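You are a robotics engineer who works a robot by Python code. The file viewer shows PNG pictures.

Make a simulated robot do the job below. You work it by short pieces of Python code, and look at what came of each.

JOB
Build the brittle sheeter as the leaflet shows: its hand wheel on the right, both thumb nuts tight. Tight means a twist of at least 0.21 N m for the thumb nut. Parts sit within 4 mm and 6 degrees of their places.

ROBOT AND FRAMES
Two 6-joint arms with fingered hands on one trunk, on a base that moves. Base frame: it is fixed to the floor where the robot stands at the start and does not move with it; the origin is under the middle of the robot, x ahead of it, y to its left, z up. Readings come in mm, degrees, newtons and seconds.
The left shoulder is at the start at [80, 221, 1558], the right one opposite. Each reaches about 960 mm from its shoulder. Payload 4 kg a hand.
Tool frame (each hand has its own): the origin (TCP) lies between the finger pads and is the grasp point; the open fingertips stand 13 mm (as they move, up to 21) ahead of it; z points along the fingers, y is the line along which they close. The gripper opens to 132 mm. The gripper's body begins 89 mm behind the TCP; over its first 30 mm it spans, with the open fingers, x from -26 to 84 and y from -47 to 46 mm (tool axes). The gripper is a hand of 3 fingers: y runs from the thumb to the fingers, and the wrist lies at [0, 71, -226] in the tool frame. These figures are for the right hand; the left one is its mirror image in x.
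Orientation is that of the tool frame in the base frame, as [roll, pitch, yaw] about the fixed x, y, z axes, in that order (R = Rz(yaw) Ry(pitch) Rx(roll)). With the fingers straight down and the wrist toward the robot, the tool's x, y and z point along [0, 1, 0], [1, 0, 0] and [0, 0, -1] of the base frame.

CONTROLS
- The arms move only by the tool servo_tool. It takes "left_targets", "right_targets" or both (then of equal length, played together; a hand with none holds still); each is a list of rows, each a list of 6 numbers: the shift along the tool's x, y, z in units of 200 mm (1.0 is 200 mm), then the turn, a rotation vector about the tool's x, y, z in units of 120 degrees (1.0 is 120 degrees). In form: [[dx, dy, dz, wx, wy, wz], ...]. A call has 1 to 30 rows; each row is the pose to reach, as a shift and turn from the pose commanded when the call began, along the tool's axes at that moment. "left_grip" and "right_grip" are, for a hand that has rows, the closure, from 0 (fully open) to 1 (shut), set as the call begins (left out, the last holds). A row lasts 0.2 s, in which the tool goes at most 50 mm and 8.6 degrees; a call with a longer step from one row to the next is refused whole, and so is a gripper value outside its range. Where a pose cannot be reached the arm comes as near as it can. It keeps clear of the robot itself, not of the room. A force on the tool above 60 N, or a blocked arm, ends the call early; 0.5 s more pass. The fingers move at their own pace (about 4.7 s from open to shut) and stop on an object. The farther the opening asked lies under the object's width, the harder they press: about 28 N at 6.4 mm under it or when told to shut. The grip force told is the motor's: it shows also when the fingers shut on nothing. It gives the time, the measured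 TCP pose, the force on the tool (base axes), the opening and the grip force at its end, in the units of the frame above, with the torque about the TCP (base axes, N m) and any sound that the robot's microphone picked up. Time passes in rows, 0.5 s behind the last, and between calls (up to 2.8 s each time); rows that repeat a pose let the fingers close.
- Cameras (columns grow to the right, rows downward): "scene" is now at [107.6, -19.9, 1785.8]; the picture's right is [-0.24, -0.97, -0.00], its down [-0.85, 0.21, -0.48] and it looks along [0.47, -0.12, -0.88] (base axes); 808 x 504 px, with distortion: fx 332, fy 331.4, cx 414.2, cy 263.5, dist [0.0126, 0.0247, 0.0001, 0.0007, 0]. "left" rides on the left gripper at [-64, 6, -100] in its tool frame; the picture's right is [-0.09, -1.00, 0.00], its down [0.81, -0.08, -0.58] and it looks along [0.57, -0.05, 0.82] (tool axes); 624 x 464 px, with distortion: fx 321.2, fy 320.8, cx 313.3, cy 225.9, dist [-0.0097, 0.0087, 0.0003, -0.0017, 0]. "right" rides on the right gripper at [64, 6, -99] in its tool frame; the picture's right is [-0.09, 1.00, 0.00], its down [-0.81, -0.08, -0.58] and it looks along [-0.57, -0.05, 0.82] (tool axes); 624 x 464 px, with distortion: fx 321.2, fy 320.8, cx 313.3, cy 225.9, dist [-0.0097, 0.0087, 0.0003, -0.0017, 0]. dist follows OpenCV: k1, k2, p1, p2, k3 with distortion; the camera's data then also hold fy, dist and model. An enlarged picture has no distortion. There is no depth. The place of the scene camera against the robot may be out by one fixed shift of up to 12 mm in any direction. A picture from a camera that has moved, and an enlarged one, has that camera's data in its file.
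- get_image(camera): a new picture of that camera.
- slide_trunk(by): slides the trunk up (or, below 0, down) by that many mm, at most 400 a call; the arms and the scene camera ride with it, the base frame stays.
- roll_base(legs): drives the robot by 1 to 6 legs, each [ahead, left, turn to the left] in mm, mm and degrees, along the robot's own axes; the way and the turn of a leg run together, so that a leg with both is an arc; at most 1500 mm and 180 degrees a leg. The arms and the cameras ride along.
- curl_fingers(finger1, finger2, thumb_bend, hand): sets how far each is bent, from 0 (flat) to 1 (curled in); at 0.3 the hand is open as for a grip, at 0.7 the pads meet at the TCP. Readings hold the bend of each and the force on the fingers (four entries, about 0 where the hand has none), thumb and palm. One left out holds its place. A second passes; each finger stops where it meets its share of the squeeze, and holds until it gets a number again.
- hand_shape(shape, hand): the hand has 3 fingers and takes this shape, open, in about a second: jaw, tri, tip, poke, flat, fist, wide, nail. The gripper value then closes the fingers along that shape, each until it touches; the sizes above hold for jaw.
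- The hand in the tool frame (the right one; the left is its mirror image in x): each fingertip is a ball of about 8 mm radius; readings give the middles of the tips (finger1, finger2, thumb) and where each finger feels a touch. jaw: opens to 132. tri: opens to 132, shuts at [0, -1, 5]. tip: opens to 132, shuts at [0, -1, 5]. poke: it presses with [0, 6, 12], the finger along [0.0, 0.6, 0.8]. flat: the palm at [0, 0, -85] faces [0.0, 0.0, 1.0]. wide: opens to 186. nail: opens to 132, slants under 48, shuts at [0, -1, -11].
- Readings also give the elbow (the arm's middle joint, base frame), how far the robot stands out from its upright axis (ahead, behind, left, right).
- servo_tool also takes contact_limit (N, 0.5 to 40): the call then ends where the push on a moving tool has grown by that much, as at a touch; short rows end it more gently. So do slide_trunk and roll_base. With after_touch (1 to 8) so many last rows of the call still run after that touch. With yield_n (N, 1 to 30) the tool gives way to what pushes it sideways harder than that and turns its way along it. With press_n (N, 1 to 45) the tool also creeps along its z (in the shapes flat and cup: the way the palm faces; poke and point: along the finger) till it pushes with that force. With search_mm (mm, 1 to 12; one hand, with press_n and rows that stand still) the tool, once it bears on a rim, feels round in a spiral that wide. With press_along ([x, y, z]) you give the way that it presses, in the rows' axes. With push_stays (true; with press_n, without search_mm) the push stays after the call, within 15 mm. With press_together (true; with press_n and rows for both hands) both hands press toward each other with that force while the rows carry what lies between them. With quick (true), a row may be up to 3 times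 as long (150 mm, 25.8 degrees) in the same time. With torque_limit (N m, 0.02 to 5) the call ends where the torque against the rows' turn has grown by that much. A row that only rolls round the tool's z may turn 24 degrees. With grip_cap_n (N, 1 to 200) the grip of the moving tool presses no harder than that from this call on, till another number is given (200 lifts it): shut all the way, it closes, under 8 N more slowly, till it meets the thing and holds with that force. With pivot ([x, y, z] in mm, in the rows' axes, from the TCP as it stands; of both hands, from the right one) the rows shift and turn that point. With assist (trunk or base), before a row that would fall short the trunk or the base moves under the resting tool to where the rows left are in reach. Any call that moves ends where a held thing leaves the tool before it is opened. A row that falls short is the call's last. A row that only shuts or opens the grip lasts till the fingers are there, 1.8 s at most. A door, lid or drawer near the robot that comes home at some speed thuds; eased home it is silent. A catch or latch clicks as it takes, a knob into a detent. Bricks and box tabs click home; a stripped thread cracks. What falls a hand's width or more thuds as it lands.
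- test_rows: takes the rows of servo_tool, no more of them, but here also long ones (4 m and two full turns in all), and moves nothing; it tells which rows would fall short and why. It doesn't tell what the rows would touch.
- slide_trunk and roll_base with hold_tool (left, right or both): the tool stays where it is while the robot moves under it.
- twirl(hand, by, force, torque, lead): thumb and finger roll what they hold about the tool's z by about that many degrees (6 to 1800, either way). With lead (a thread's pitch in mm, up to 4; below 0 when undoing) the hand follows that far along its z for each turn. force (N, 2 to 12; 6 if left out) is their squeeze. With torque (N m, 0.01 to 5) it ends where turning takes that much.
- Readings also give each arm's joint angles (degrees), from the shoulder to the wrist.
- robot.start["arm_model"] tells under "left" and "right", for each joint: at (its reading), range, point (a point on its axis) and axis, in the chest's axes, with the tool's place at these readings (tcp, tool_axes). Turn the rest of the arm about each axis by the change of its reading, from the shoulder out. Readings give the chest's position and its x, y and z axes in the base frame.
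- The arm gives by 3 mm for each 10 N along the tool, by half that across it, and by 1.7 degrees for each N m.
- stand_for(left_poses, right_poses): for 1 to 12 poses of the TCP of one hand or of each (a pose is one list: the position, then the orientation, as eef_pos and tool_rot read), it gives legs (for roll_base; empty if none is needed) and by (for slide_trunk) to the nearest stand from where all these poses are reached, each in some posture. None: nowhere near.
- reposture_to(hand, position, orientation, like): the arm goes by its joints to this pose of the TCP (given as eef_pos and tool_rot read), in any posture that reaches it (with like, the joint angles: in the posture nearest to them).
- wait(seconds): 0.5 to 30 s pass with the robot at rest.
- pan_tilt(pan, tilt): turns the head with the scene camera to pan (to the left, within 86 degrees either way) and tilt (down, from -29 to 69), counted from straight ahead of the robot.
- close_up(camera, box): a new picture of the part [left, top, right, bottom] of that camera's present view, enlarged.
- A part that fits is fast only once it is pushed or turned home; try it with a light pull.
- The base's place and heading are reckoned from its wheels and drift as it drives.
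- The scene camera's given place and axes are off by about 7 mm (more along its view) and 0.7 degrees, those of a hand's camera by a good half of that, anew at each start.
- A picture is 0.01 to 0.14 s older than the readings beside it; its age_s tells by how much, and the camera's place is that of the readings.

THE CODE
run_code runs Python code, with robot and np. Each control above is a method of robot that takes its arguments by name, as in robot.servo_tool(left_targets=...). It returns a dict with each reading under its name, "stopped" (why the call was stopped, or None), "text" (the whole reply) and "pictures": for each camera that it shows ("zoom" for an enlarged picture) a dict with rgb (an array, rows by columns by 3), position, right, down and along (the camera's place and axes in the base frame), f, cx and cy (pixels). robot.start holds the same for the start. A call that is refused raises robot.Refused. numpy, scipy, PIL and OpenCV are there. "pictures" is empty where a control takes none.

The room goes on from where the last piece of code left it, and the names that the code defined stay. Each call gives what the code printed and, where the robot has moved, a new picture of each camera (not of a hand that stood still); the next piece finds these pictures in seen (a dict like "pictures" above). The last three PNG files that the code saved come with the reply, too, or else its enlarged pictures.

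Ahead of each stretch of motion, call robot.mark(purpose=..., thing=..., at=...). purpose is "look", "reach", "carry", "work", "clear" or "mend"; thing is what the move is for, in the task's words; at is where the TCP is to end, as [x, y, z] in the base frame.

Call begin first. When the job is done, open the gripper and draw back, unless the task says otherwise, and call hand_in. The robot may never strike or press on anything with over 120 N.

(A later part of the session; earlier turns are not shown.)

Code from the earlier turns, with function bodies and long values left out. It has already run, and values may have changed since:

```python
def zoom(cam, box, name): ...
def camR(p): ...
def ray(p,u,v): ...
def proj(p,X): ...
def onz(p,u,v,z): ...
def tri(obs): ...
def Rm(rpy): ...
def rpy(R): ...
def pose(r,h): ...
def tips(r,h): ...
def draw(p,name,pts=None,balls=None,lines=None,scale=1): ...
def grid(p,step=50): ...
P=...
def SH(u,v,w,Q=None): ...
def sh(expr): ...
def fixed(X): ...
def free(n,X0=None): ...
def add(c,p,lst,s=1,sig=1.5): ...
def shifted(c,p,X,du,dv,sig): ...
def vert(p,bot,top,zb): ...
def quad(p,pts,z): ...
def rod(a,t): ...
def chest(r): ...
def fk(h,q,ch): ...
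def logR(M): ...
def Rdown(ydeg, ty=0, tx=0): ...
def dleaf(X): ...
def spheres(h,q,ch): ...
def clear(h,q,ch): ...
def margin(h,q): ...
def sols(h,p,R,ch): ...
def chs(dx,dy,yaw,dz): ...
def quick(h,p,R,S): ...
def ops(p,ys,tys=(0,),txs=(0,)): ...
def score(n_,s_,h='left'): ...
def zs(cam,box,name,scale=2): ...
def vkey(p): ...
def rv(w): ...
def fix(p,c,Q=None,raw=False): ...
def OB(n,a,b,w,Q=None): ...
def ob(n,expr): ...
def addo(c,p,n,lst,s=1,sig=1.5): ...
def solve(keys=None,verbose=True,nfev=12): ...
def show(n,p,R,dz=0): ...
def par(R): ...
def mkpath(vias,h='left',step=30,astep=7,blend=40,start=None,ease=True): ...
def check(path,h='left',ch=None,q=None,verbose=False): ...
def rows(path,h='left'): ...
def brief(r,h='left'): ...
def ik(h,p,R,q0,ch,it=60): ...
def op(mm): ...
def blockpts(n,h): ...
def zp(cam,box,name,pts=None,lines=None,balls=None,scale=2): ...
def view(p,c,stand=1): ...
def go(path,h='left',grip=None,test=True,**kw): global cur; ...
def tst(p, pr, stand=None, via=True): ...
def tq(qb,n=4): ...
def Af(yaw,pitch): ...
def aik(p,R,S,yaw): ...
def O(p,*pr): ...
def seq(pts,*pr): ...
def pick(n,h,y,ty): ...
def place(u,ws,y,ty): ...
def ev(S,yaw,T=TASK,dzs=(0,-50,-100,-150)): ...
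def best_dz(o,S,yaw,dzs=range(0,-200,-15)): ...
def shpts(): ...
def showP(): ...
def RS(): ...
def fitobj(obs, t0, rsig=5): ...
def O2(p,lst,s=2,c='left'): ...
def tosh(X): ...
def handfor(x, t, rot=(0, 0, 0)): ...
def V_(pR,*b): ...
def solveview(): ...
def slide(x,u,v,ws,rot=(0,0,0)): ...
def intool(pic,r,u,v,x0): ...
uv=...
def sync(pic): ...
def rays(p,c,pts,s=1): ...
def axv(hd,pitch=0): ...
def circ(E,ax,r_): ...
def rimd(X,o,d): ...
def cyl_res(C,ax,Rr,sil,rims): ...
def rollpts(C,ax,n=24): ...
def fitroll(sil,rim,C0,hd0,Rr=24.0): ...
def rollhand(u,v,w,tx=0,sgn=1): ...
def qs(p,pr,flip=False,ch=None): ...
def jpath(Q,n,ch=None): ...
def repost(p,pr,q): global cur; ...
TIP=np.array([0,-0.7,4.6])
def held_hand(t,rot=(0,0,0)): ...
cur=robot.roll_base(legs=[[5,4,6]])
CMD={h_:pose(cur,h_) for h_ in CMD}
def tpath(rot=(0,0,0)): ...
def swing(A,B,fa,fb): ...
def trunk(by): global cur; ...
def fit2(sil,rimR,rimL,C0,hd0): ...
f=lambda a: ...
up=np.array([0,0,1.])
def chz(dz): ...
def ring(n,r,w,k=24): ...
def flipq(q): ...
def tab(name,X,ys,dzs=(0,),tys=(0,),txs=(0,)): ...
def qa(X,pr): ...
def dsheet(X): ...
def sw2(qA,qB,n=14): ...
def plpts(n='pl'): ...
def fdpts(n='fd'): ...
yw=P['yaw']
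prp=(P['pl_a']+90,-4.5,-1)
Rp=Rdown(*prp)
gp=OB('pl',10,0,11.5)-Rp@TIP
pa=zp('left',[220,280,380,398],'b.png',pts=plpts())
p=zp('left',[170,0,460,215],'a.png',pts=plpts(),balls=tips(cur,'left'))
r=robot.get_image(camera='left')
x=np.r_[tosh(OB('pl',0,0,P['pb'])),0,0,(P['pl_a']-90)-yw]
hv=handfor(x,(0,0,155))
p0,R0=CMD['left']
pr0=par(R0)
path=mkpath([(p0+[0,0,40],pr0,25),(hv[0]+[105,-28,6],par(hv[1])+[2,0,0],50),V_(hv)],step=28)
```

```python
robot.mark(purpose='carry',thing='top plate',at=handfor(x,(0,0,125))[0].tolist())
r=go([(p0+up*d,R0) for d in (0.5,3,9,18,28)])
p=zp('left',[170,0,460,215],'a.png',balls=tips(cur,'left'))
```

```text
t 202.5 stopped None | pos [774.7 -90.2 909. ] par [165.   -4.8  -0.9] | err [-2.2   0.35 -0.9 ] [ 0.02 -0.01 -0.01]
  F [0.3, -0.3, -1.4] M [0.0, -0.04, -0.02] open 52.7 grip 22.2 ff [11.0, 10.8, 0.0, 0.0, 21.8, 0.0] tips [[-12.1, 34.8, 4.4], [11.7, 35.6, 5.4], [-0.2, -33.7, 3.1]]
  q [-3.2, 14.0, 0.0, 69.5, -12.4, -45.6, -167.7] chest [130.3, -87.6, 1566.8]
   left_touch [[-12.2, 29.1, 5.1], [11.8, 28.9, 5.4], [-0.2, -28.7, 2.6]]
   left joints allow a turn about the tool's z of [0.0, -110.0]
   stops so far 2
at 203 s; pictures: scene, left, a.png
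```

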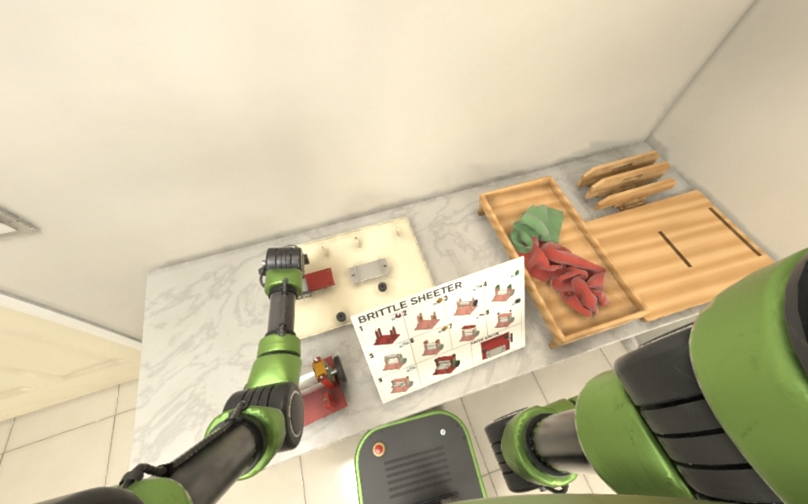

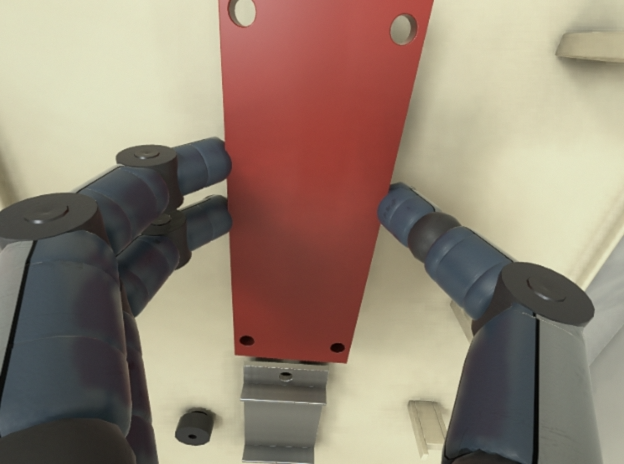

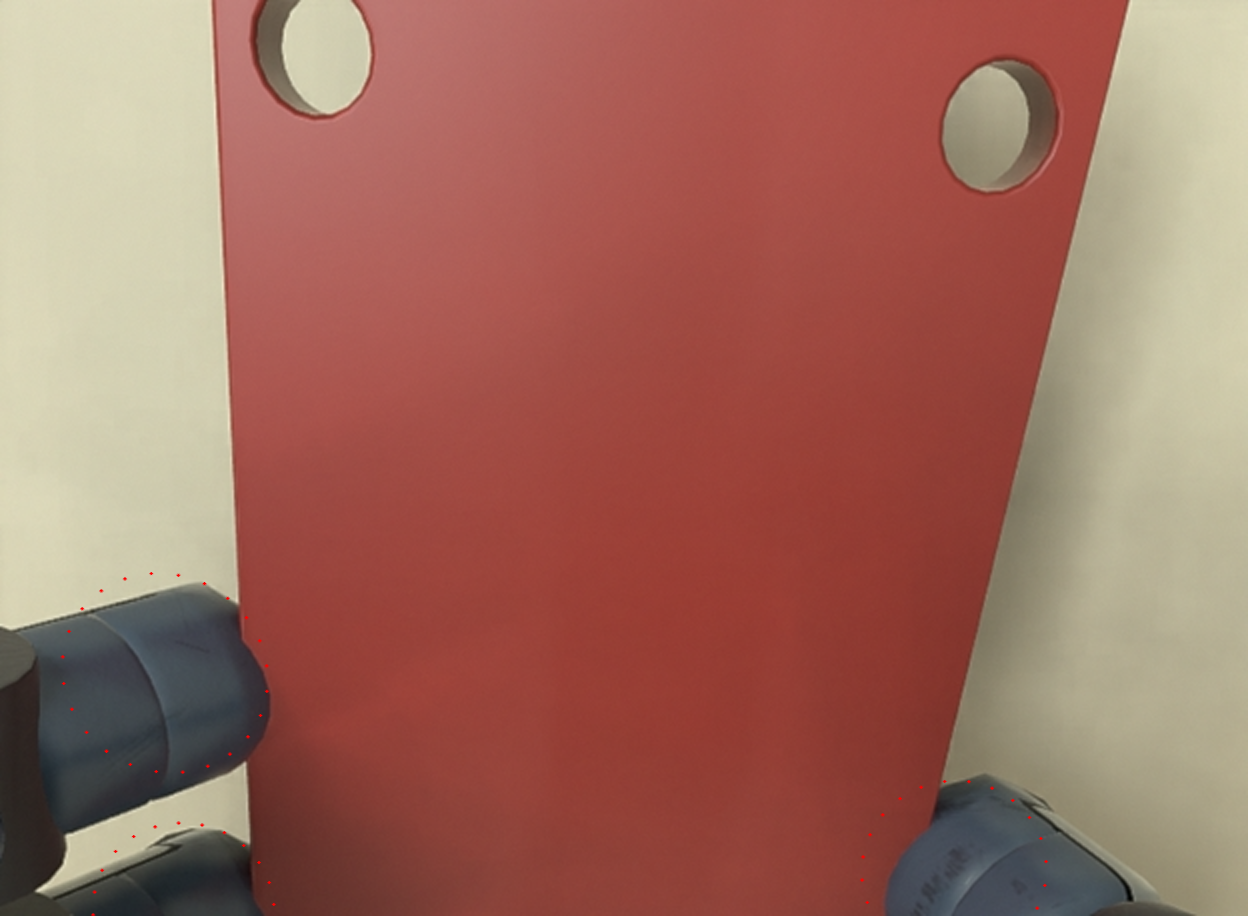

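```python
p0,R0=CMD['left']
hv=(hv[0]+[1.2,0,-2],hv[1])
path=mkpath([(hv[0]+[105,-28,8],par(hv[1])+[4,0,0],50),V_(hv)],step=28)
q=check(path)
r=go(path)
p=zp('left',[200,0,450,185],'a.png',pts=shpts())
pa=zp('left',[170,190,430,383],'b.png',pts=shpts())
uv=proj(fix(r['pictures']['scene'],'scene'),SH(40,0,130))[0]
ps=zp('scene',[uv[0]-65,uv[1]-45,uv[0]+65,uv[1]+45],'c.png',pts=shpts())
```

```text
rows 14 ik_err 0.0 leaflet 84 limit 2.8 maxdq 7
t 206.6 stopped None | pos [ 511.4   48.4 1026. ] par [170.2  -4.2  -1.1] | err [0.45 4.97 2.59] [-0.54  0.29 -0.42]
  F [-0.8, -0.6, -1.5] M [-0.01, 0.0, 0.01] open 52.7 grip 22.2 ff [10.9, 10.9, 0.0, 0.1, 22.0, 0.1] tips [[-12.1, 34.8, 4.4], [11.7, 35.6, 5.4], [-0.2, -33.7, 3.1]]
  q [2.3, -32.8, 0.0, 132.6, -9.5, -61.9, -171.8] chest [126.9, -86.0, 1567.1]
   left_touch [[-11.6, 29.4, 5.3], [12.3, 28.8, 5.6], [0.3, -29.5, 2.3]]
   left joints allow a turn about the tool's z of [0.0, -80.0]
   stops so far 2
Traceback (most recent call last):
  File "code132", line 8, in <module>
    uv=proj(fix(r['pictures']['scene'],'scene'),SH(40,0,130))[0]
                ~~~~~~~~~~~~~^^^^^^^^^
KeyError: 'scene'
at 207 s; pictures: scene, left, a.png, b.png
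```

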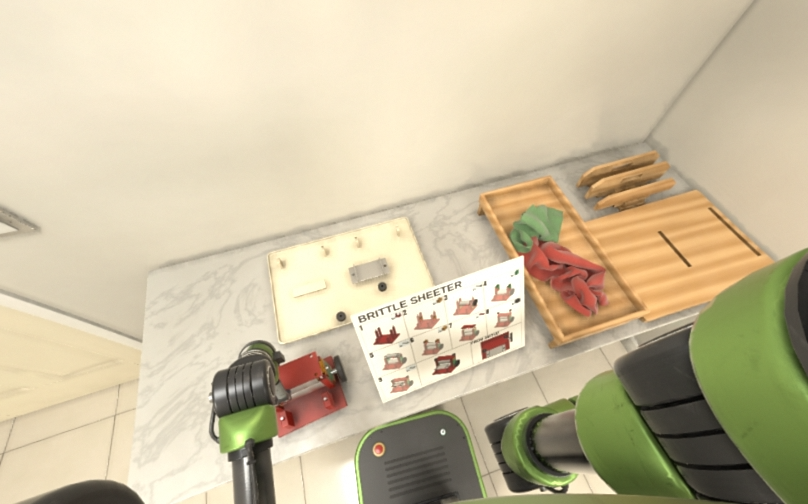

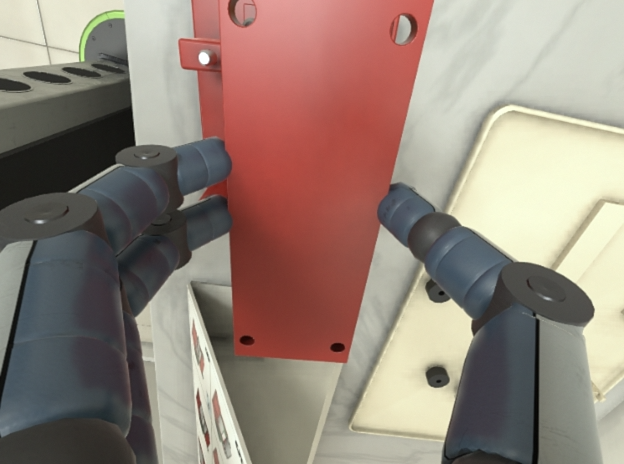

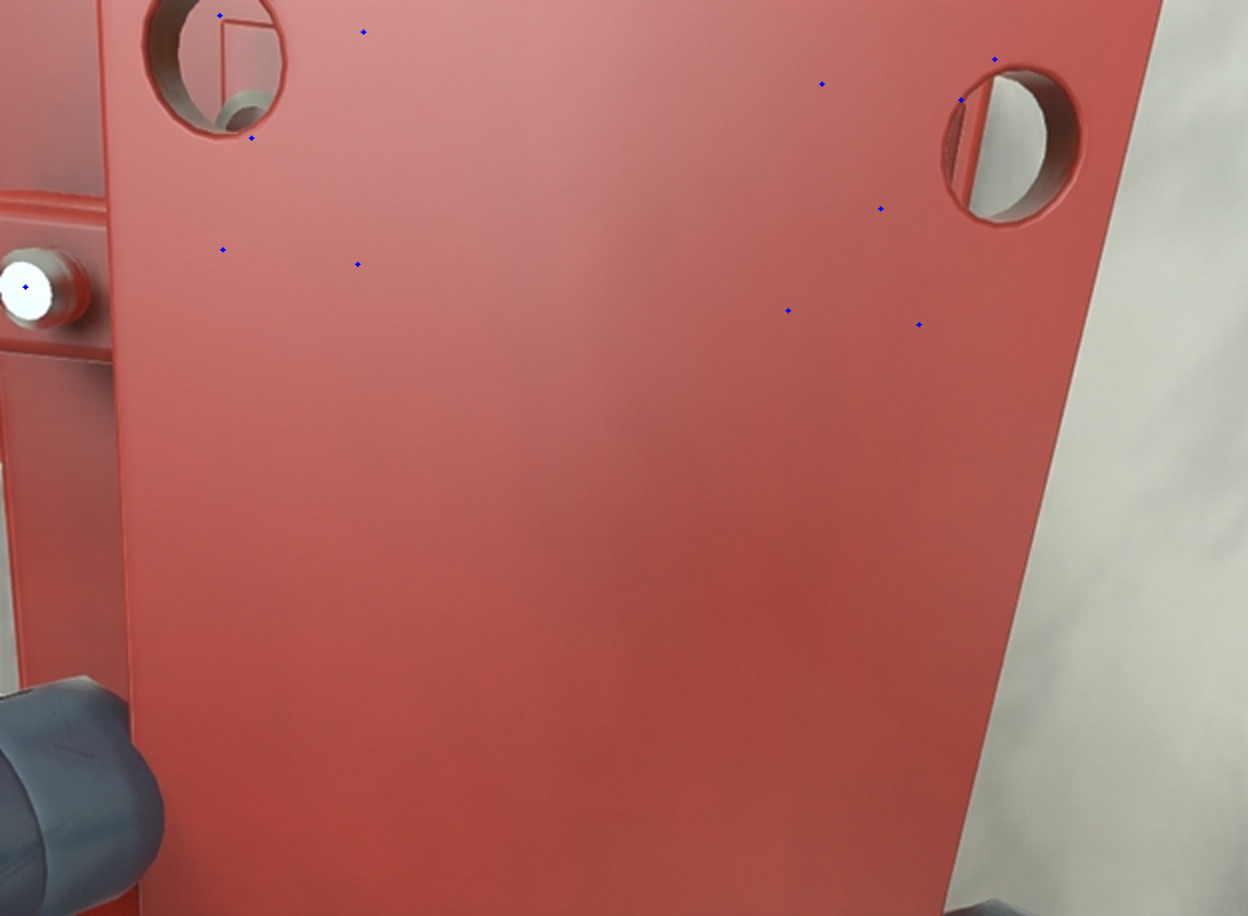

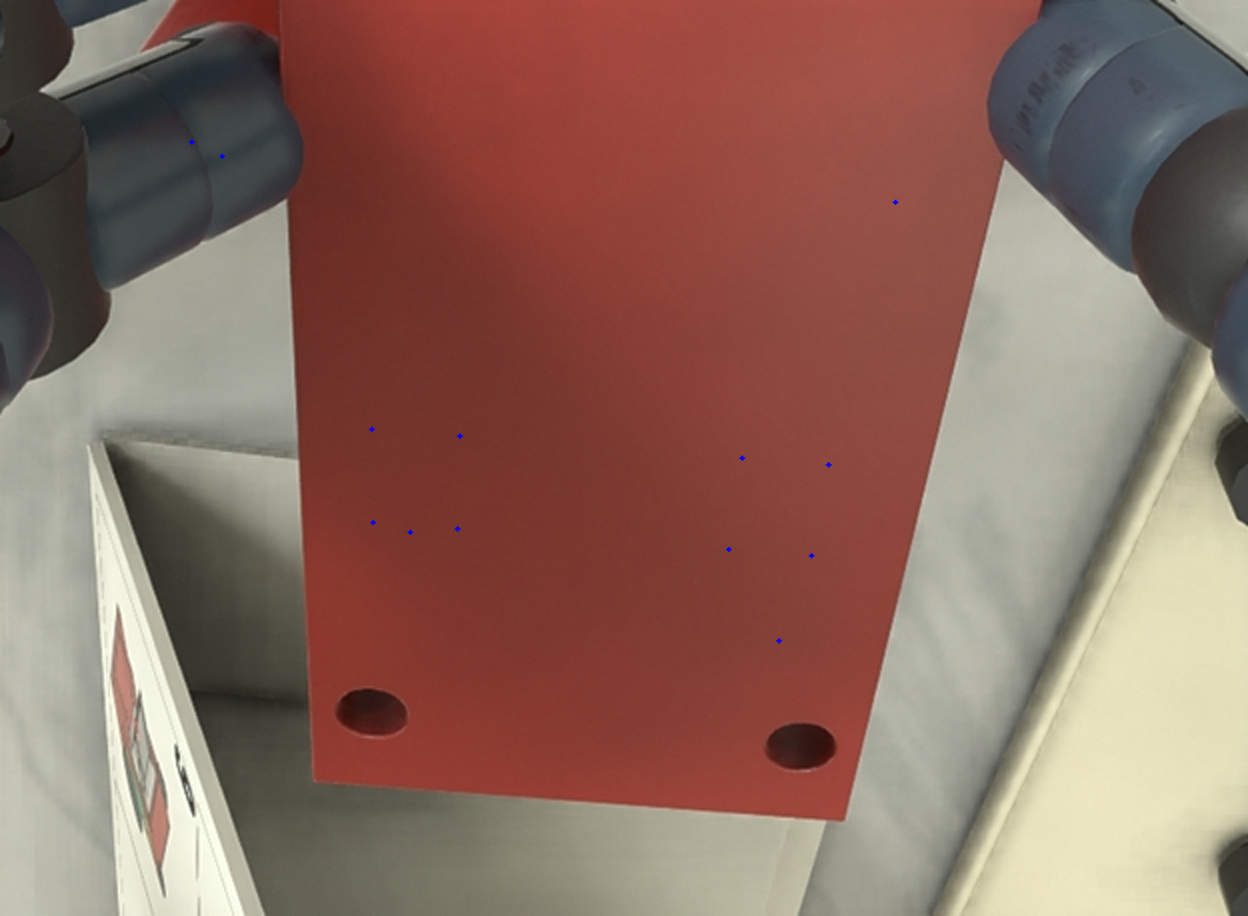

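```python
pb=zp('left',[160,0,280,90],'a.png',pts=shpts())
pc=zp('left',[370,270,530,395],'b.png',pts=[OB(n,0,0,P['hN']) for n in ('n1','n2')])
ps=zp('scene',[245,340,375,440],'c.png',pts=shpts(),scale=1.6)
print(ps['rgb'].shape)
```

```text
(507, 808, 3)
at 207 s; pictures: a.png, b.png, c.png
```

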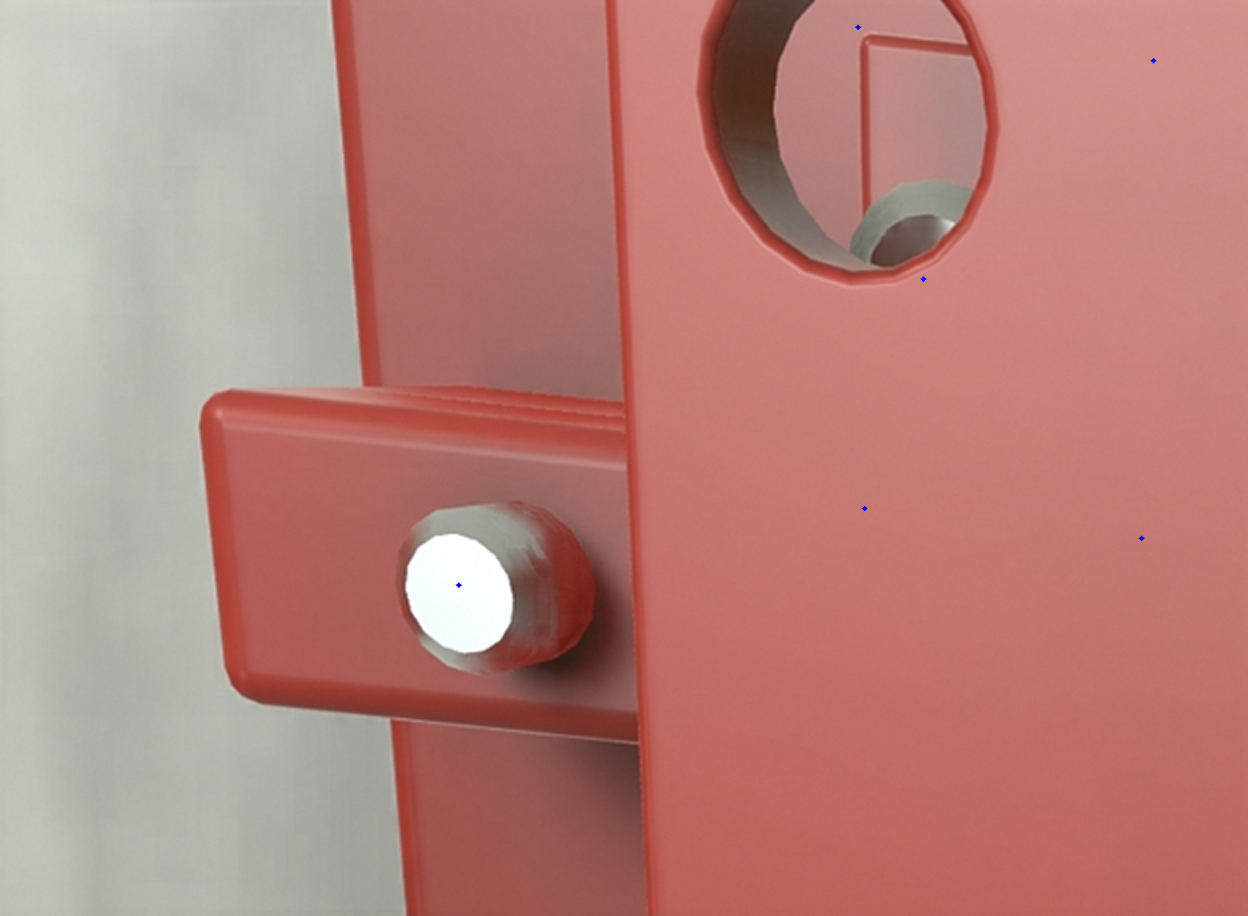

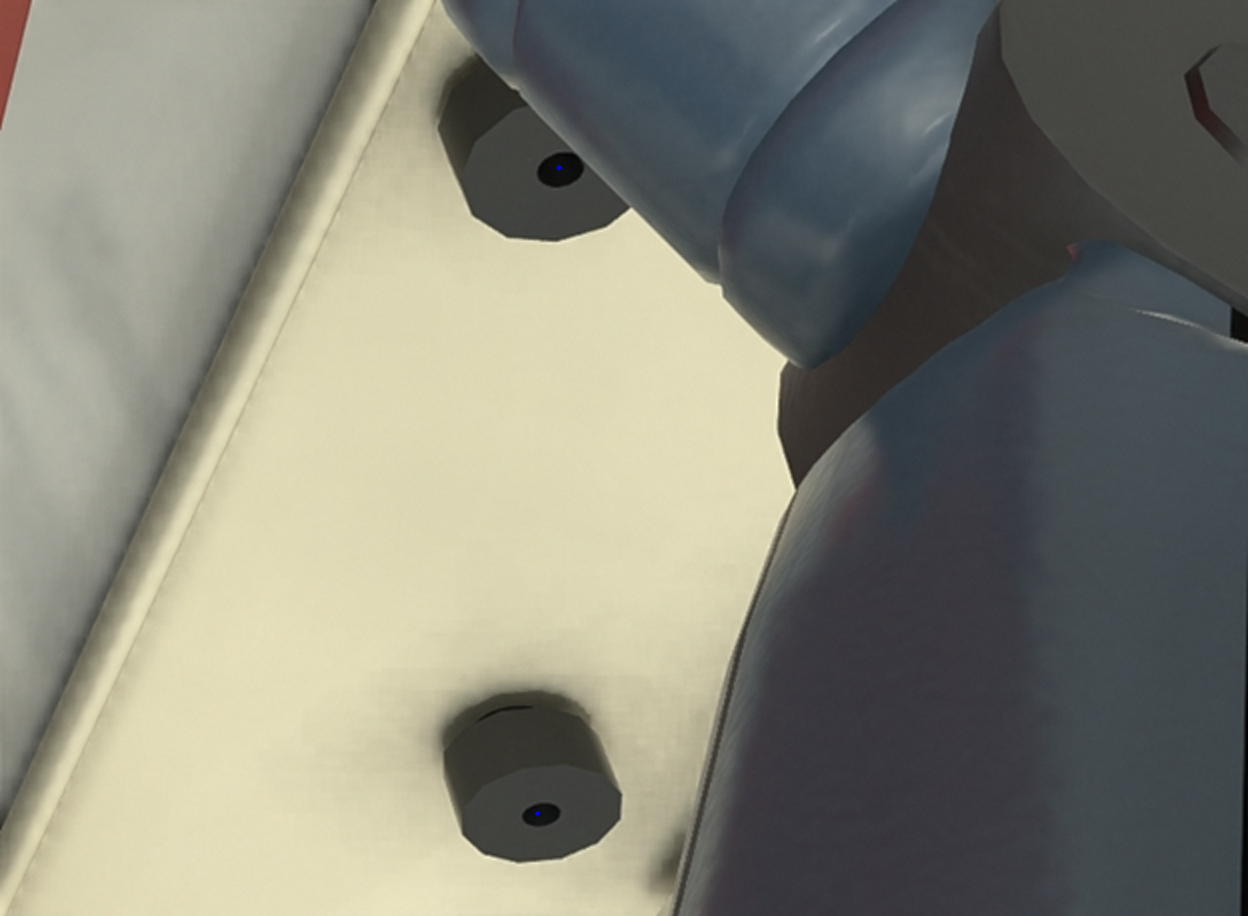

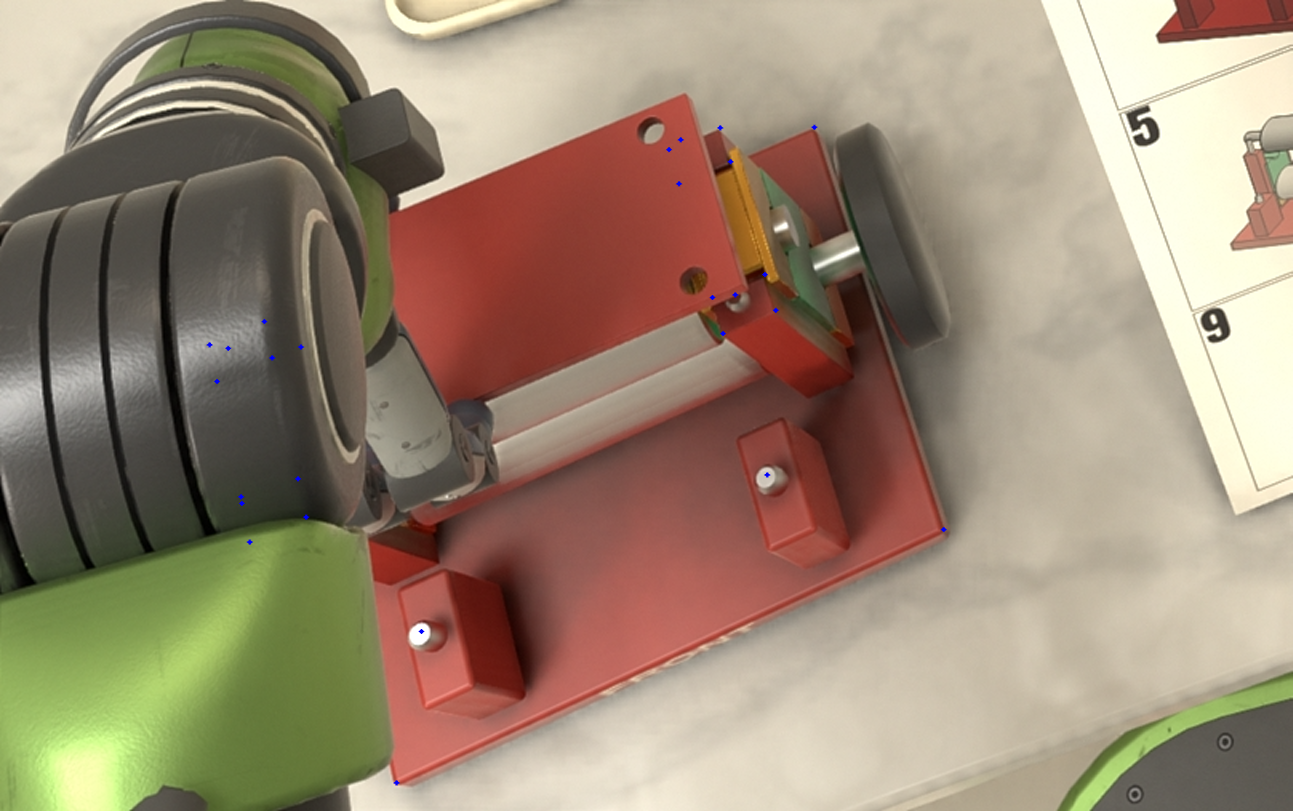

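```python
addo('left',pb,None,[('-U-pw,-Vo,H',861,31),('-Us,Vs,Hsp',460,593)],2,1.5)
addo('left',pb,None,[('-U,-Vp,Hs',927,286)],2,3)
addo('left',pc,'n1',[('0,0,hN',560,170)],2,1); addo('left',pc,'n2',[('0,0,hN',541,814)],2,1)
solveview(); sync(p)
U,Vp,pL,pW=P['U'],P['Vp'],P['pL'],P['pW']; th=P['ph']-P['pb']
oh=O2(pb,[((-U,-Vp,th),849,108)])+O2(p,[((-U,Vp,th),1011,146)])+O2(pa,[((U,-Vp,th),371,714),((U,Vp,th),800,748),((pL,-pW,th),314,782),((pL,pW,th),845,821)])
x=fitobj(oh,[0,0,155],rsig=3)
fs=fix(ps,'scene'); s=1.6
ref=[(SH(U,-Vp,P['Hp']),736,298),(SH(P['Us'],P['Vs'],P['Hsp']),768,478),(SH(-P['Us'],P['Vs'],P['Hsp']),420,634),(SH(P['Bu'],P['Bf'],P['hb']),945,532)]
d=np.array([np.array([u,v])-((proj(fs,X)[0]+.5)*s-.5) for X,u,v in ref]); print(d); d=d.mean(0)
osc=O2(ps,[(l,u-d[0],v-d[1]) for l,u,v in [((U,Vp,th),651,131),((U,-Vp,th),694,281),((pL,pW,th),686,93)]],s,'scene')
x2=fitobj(oh+osc,[0,0,155],rsig=3)
hh=handfor(x2,(0,0,148)); print(hh[0]-CMD['left'][0],par(hh[1])); check([hh],verbose=True)
```

```text
x0=507.66 y0=32.48 z0=862.46 yaw=-9.47 U=67.98 pw=7.87 Vi=15.92 hs=20.04 H=123.74 Hp=132.97 Hs=145.93 left_t0=1.54 left_r0=0.13 left_t1=4.76 left_r1=0.35 left_t2=0.67 left_r2=0.00 tt=3.41
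view v32 [-0.2   0.18 -0.23  0.03 -0.03 -0.05]
res [[-0.2, 1.0], [0.0, -1.3], [-0.0, -0.4], [0.6, -0.5], [-0.5, 0.5]]
obj [ -3.84   1.04 156.61   0.37   0.75  -0.2 ] sd [0.04 0.06 0.16 0.28 0.13 0.05] res [-0.  -0.2 -0.1  0.3  0.7  0.   0.2 -0.5 -0.   0.1 -0.6  0.5]
[[ 1.11  3.6 ]
 [ 1.17  3.58]
 [-1.03  3.05]
 [ 1.78  2.93]]
obj [ -3.84   1.03 156.6    0.38   0.74  -0.21] sd [0.04 0.06 0.16 0.27 0.13 0.04] res [-0.  -0.3 -0.1  0.3  0.6  0.   0.1 -0.5 -0.1  0.  -0.7  0.5  0.3 -0.4  0.4 -0.9 -0.1  0.1]
[-1.64 -3.53 -8.77] [170.33  -3.49  -1.45]
0 [ 510.   45. 1017.] [170.  -3.  -1.] [   2.  -32.  131.   -9.  -61. -171.] e=0.1 cl=152
rows 1 ik_err 0.1 leaflet 152 limit 0.6 maxdq 2
at 207 s; pictures: none, as the robot has not moved
```

```python
rt=(0.2,0.7,0)
path=[handfor(x2,(-1,0.3,153.5),rt),handfor(x2,(0,0,150.5),rt),handfor(x2,(0,0,148.8),rt)]
check(path,verbose=True)
r=go(path)
pb=zp('left',[160,0,280,90],'a.png',pts=shpts())
pc=zp('left',[370,270,530,395],'b.png',pts=[OB(n,0,0,P['hN']) for n in ('n1','n2')])
ps=zp('scene',[245,340,375,440],'c.png',pts=shpts(),scale=1.6)
p=robot.close_up(camera='left',box=[200,0,450,185])['pictures']['zoom']; pa=robot.close_up(camera='left',box=[170,190,430,383])['pictures']['zoom']
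```

```text
0 [ 510.   46. 1023.] [170.  -4.  -1.] [   2.  -32.  132.  -10.  -62. -171.] e=0.1 cl=153
1 [ 510.   45. 1020.] [170.  -4.  -1.] [   1.  -32.  131.  -10.  -61. -171.] e=0.0 cl=151
2 [ 510.   45. 1018.] [170.  -4.  -1.] [   1.  -32.  131.  -10.  -61. -170.] e=0.0 cl=151
rows 3 ik_err 0.1 leaflet 151 limit 0.9 maxdq 1
t 207.6 stopped None | pos [ 509.1   44.4 1016.3] par [170.7  -4.4  -1.1] | err [-0.42 -0.57 -1.66] [ 0.18 -0.18  0.34]
  F [-0.1, -0.2, -2.1] M [0.06, -0.04, 0.02] open 52.7 grip 22.1 ff [10.9, 10.9, 0.0, 0.1, 21.9, 0.0] tips [[-12.1, 34.8, 4.4], [11.7, 35.6, 5.4], [-0.2, -33.7, 3.1]]
  q [0.7, -33.0, 0.0, 131.1, -11.2, -60.5, -169.1] chest [126.8, -86.0, 1567.1]
   left_touch [[-12.6, 28.3, 5.5], [12.9, 29.4, 5.2], [-0.4, -28.7, 2.7]]
   left joints allow a turn about the tool's z of [0.0, -90.0]
   stops so far 2
at 208 s; pictures: scene, left, a.png, b.png, c.png
```

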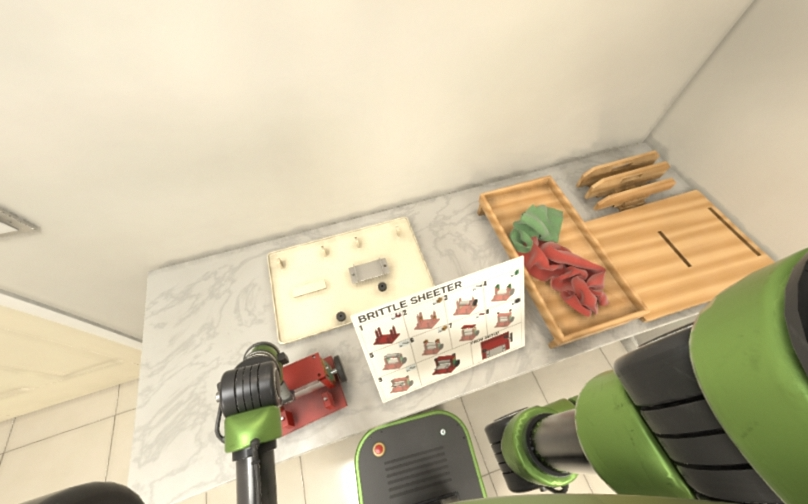

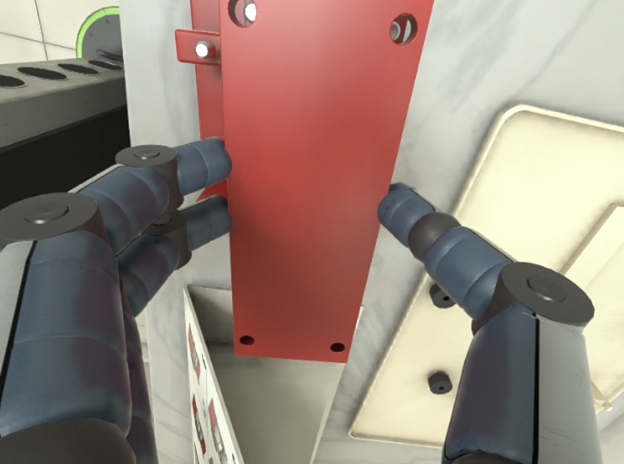

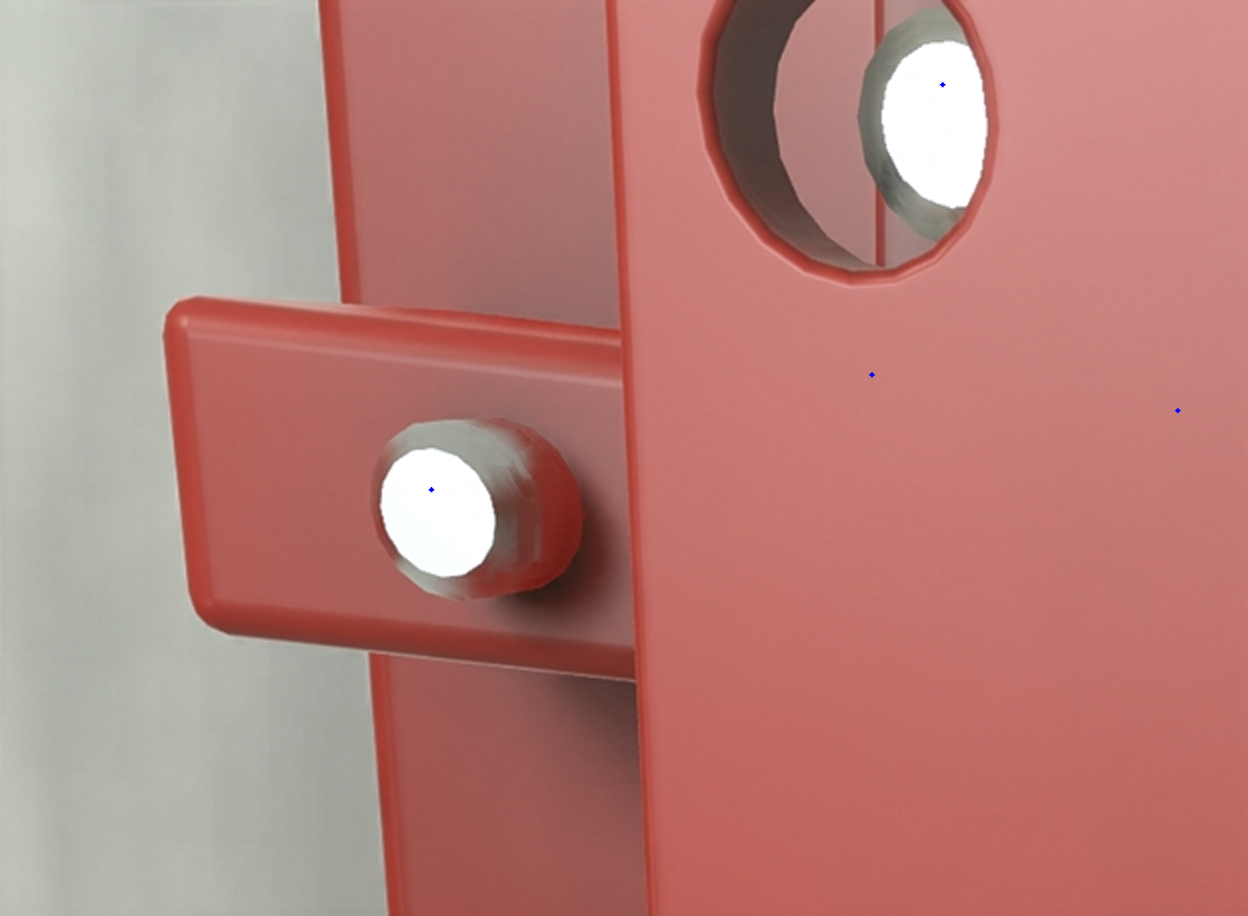

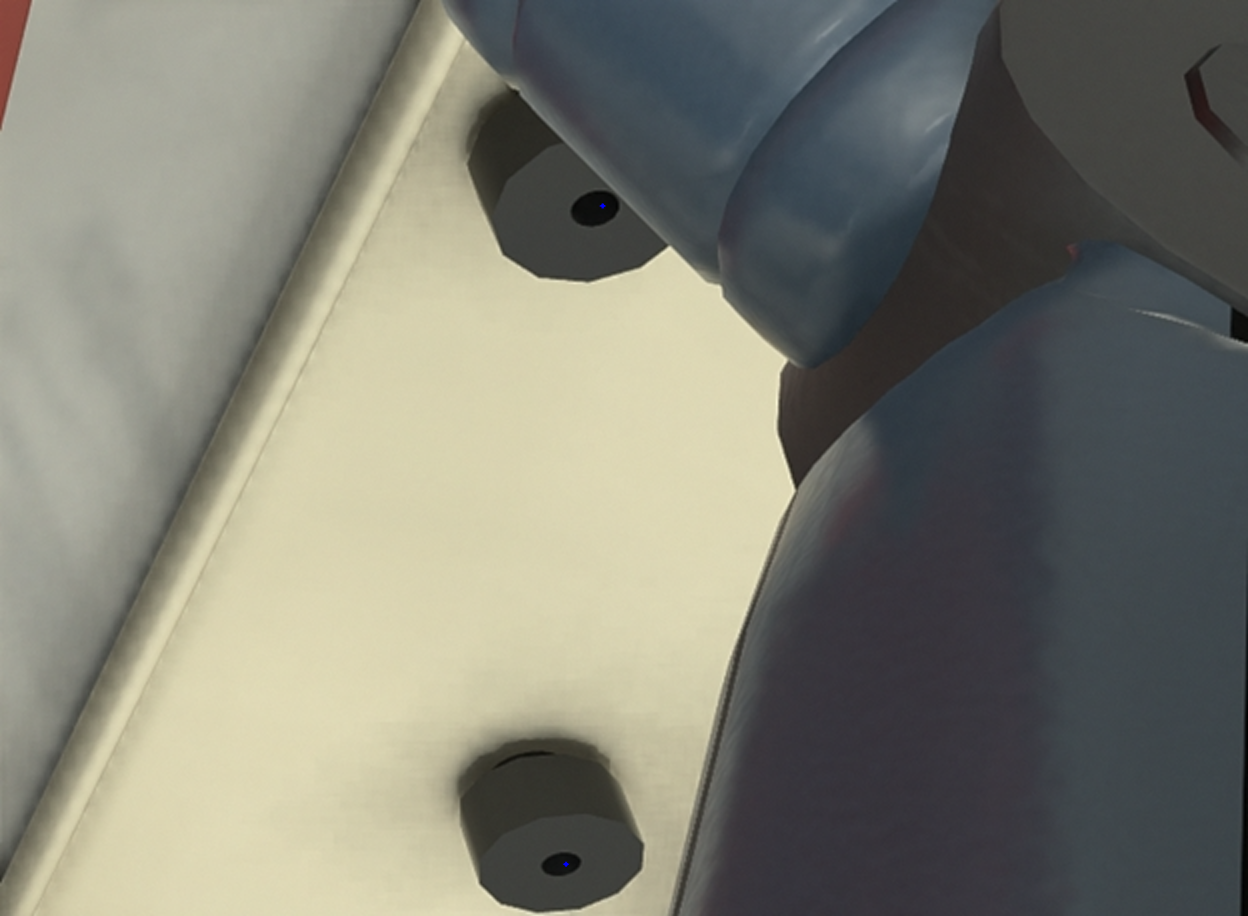

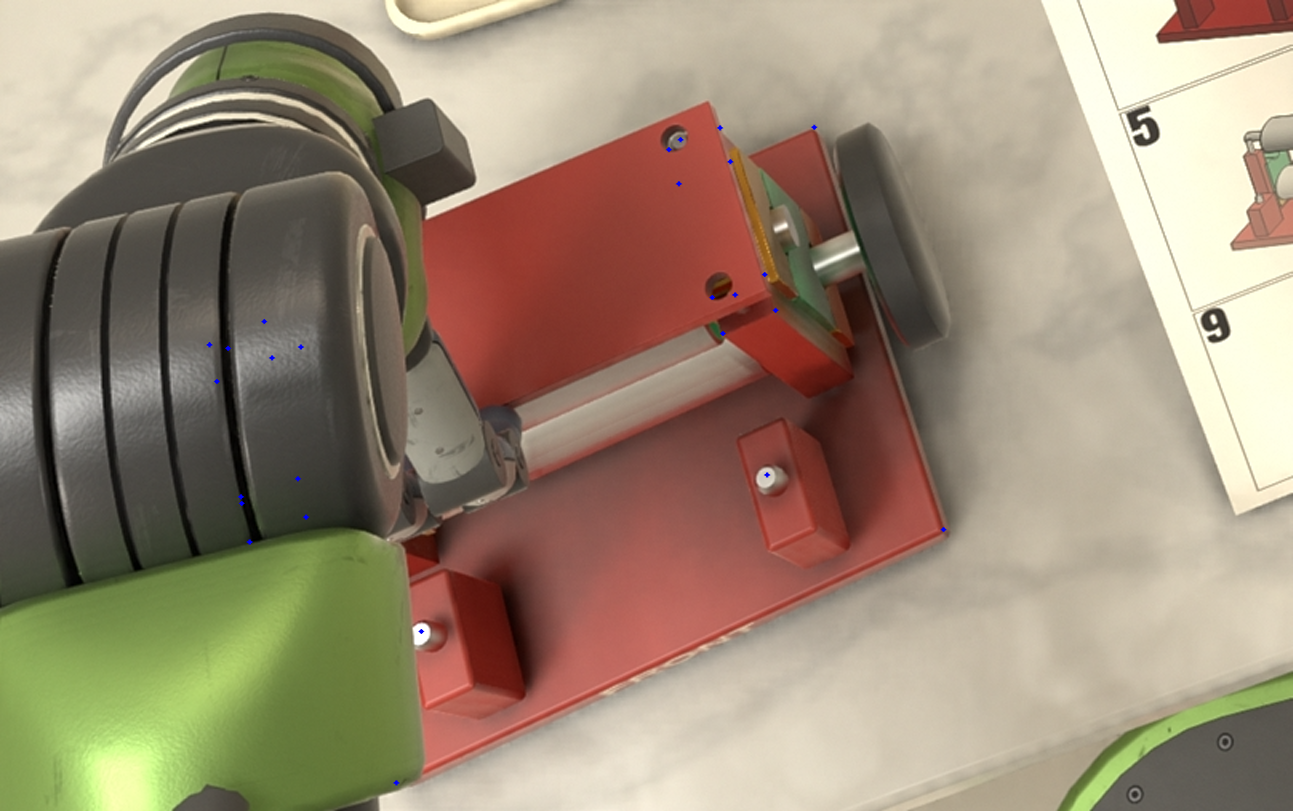

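```python
addo('left',pb,None,[('-U,-Vp,Hs',952,124),('-Us,Vs,Hsp',438,513)],2,1.2)
addo('left',pc,'n1',[('0,0,hN',595,208)],2,1); addo('left',pc,'n2',[('0,0,hN',561,864)],2,1)
solveview(); sync(p)
oh=O2(pb,[((-U,-Vp,th),849,108)])+O2(p,[((-U,Vp,th),1011,146)])+O2(pa,[((U,-Vp,th),371,714),((U,Vp,th),800,748),((pL,-pW,th),314,782),((pL,pW,th),845,821)])
x=fitobj(oh,[0,0,150],rsig=3)
osc=O2(ps,[(l,u-d[0],v-d[1]) for l,u,v in [((U,Vp,th),674,139),((U,-Vp,th),719,286),((pL,pW,th),709,101)]],1.6,'scene')
x2=fitobj(oh+osc,[0,0,150],rsig=3)
for l in [(-U,-Vp,0),(U,Vp,0)]: print(x2[:3]+rv(x2[3:])@np.array(l)-l)
ps2=zp('scene',[305,346,335,368],'c.png',scale=1)
pd=zp('left',[375,5,435,55],'a.png',pts=shpts(),scale=1)
```

```text
x0=507.66 y0=32.48 z0=862.46 yaw=-9.47 U=67.98 pw=7.87 Vi=15.92 hs=20.04 H=123.74 Hp=132.97 Hs=145.93 left_t0=1.54 left_r0=0.13 left_t1=4.76 left_r1=0.35 left_t2=0.67 left_r2=0.00 tt=3.41
view v33 [ 0.03  0.93  0.74  0.06 -0.09  0.04]
res [[-0.1, 0.4], [-0.1, -0.8], [0.7, -0.0], [-0.2, 0.2]]
obj [  0.01  -0.98 146.16   0.45   0.81   0.27] sd [0.04 0.06 0.16 0.28 0.13 0.05] res [-0.  -0.2 -0.1  0.3  0.7  0.   0.2 -0.5 -0.   0.1 -0.6  0.5]
obj [  0.01  -0.97 146.16   0.46   0.8    0.28] sd [0.04 0.06 0.16 0.27 0.13 0.04] res [-0.  -0.2 -0.1  0.2  0.8  0.1  0.3 -0.4  0.   0.1 -0.5  0.6  0.7 -0.1  0.4 -0.  -0.2  0.5]
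[  0.12  -1.3  146.93]
[ -0.1   -0.64 145.39]
at 208 s; pictures: c.png, a.png
```

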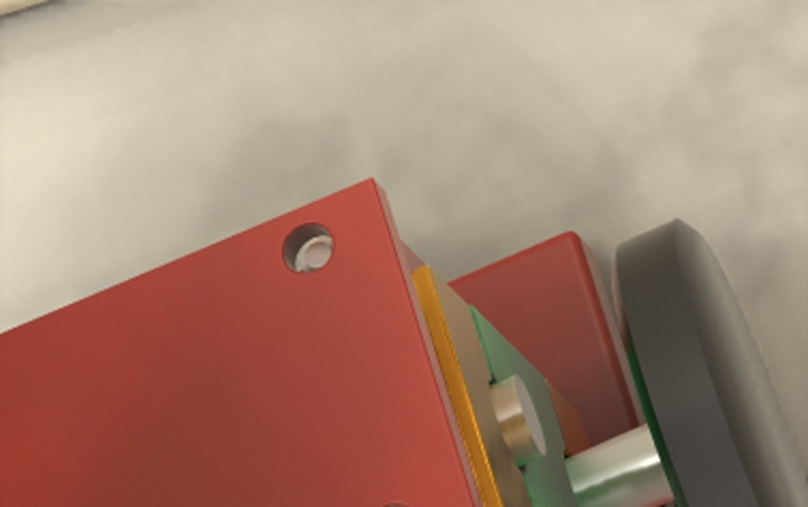

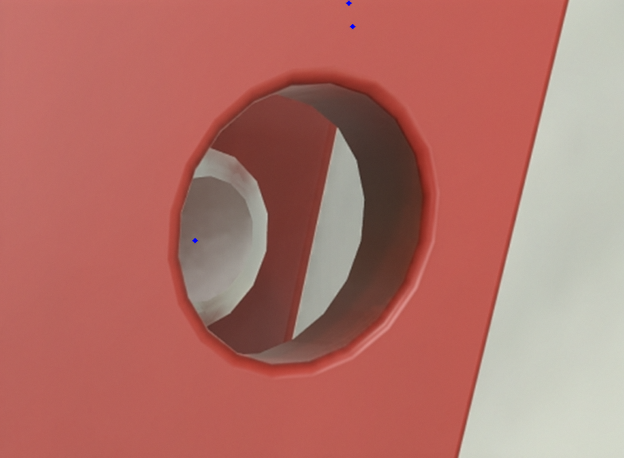

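```python
rt=(0.3,0.7,0.08)
path=slide(x2,0,0,[146,145,143,140,137,134.5,132.5,130,127.5,125.8,124.8],rt)
check(path)
r=go(path,contact_limit=4)
print([tosh(t).round(1) for t in tips(r,'left')])
pb=zp('left',[140,0,450,230],'a.png',pts=shpts())
pa=zp('left',[170,190,430,383],'b.png',pts=shpts())
ps=zp('scene',[245,340,375,440],'c.png',pts=shpts(),scale=1.6)
```

```text
rows 11 ik_err 0.1 leaflet 148 limit 1.9 maxdq 1
t 210.0 stopped None | pos [511.1  42.6 996.5] par [170.3  -4.4  -1.2] | err [ 0.95 -2.58  0.84] [ 0.03  0.02 -0.23]
  F [-2.4, 0.7, -0.5] M [0.03, 0.05, 0.04] open 52.7 grip 22.4 ff [11.7, 11.3, 0.0, 0.0, 21.4, 0.0] tips [[-12.1, 34.8, 4.4], [11.7, 35.6, 5.4], [-0.2, -33.7, 3.1]]
  q [0.8, -32.7, 0.0, 127.5, -11.3, -57.3, -169.0] chest [126.4, -85.9, 1567.1]
   left_touch [[-12.3, 28.9, 5.2], [11.0, 29.3, 4.9], [-0.4, -29.0, 2.9]]
   left joints allow a turn about the tool's z of [0.0, -90.0]
   stops so far 2
[array([-23. , -33.1, 131.3]), array([  0.6, -34. , 128.5]), array([-10.9,  35.4, 130.3])]
at 210 s; pictures: scene, left, a.png, b.png, c.png
```

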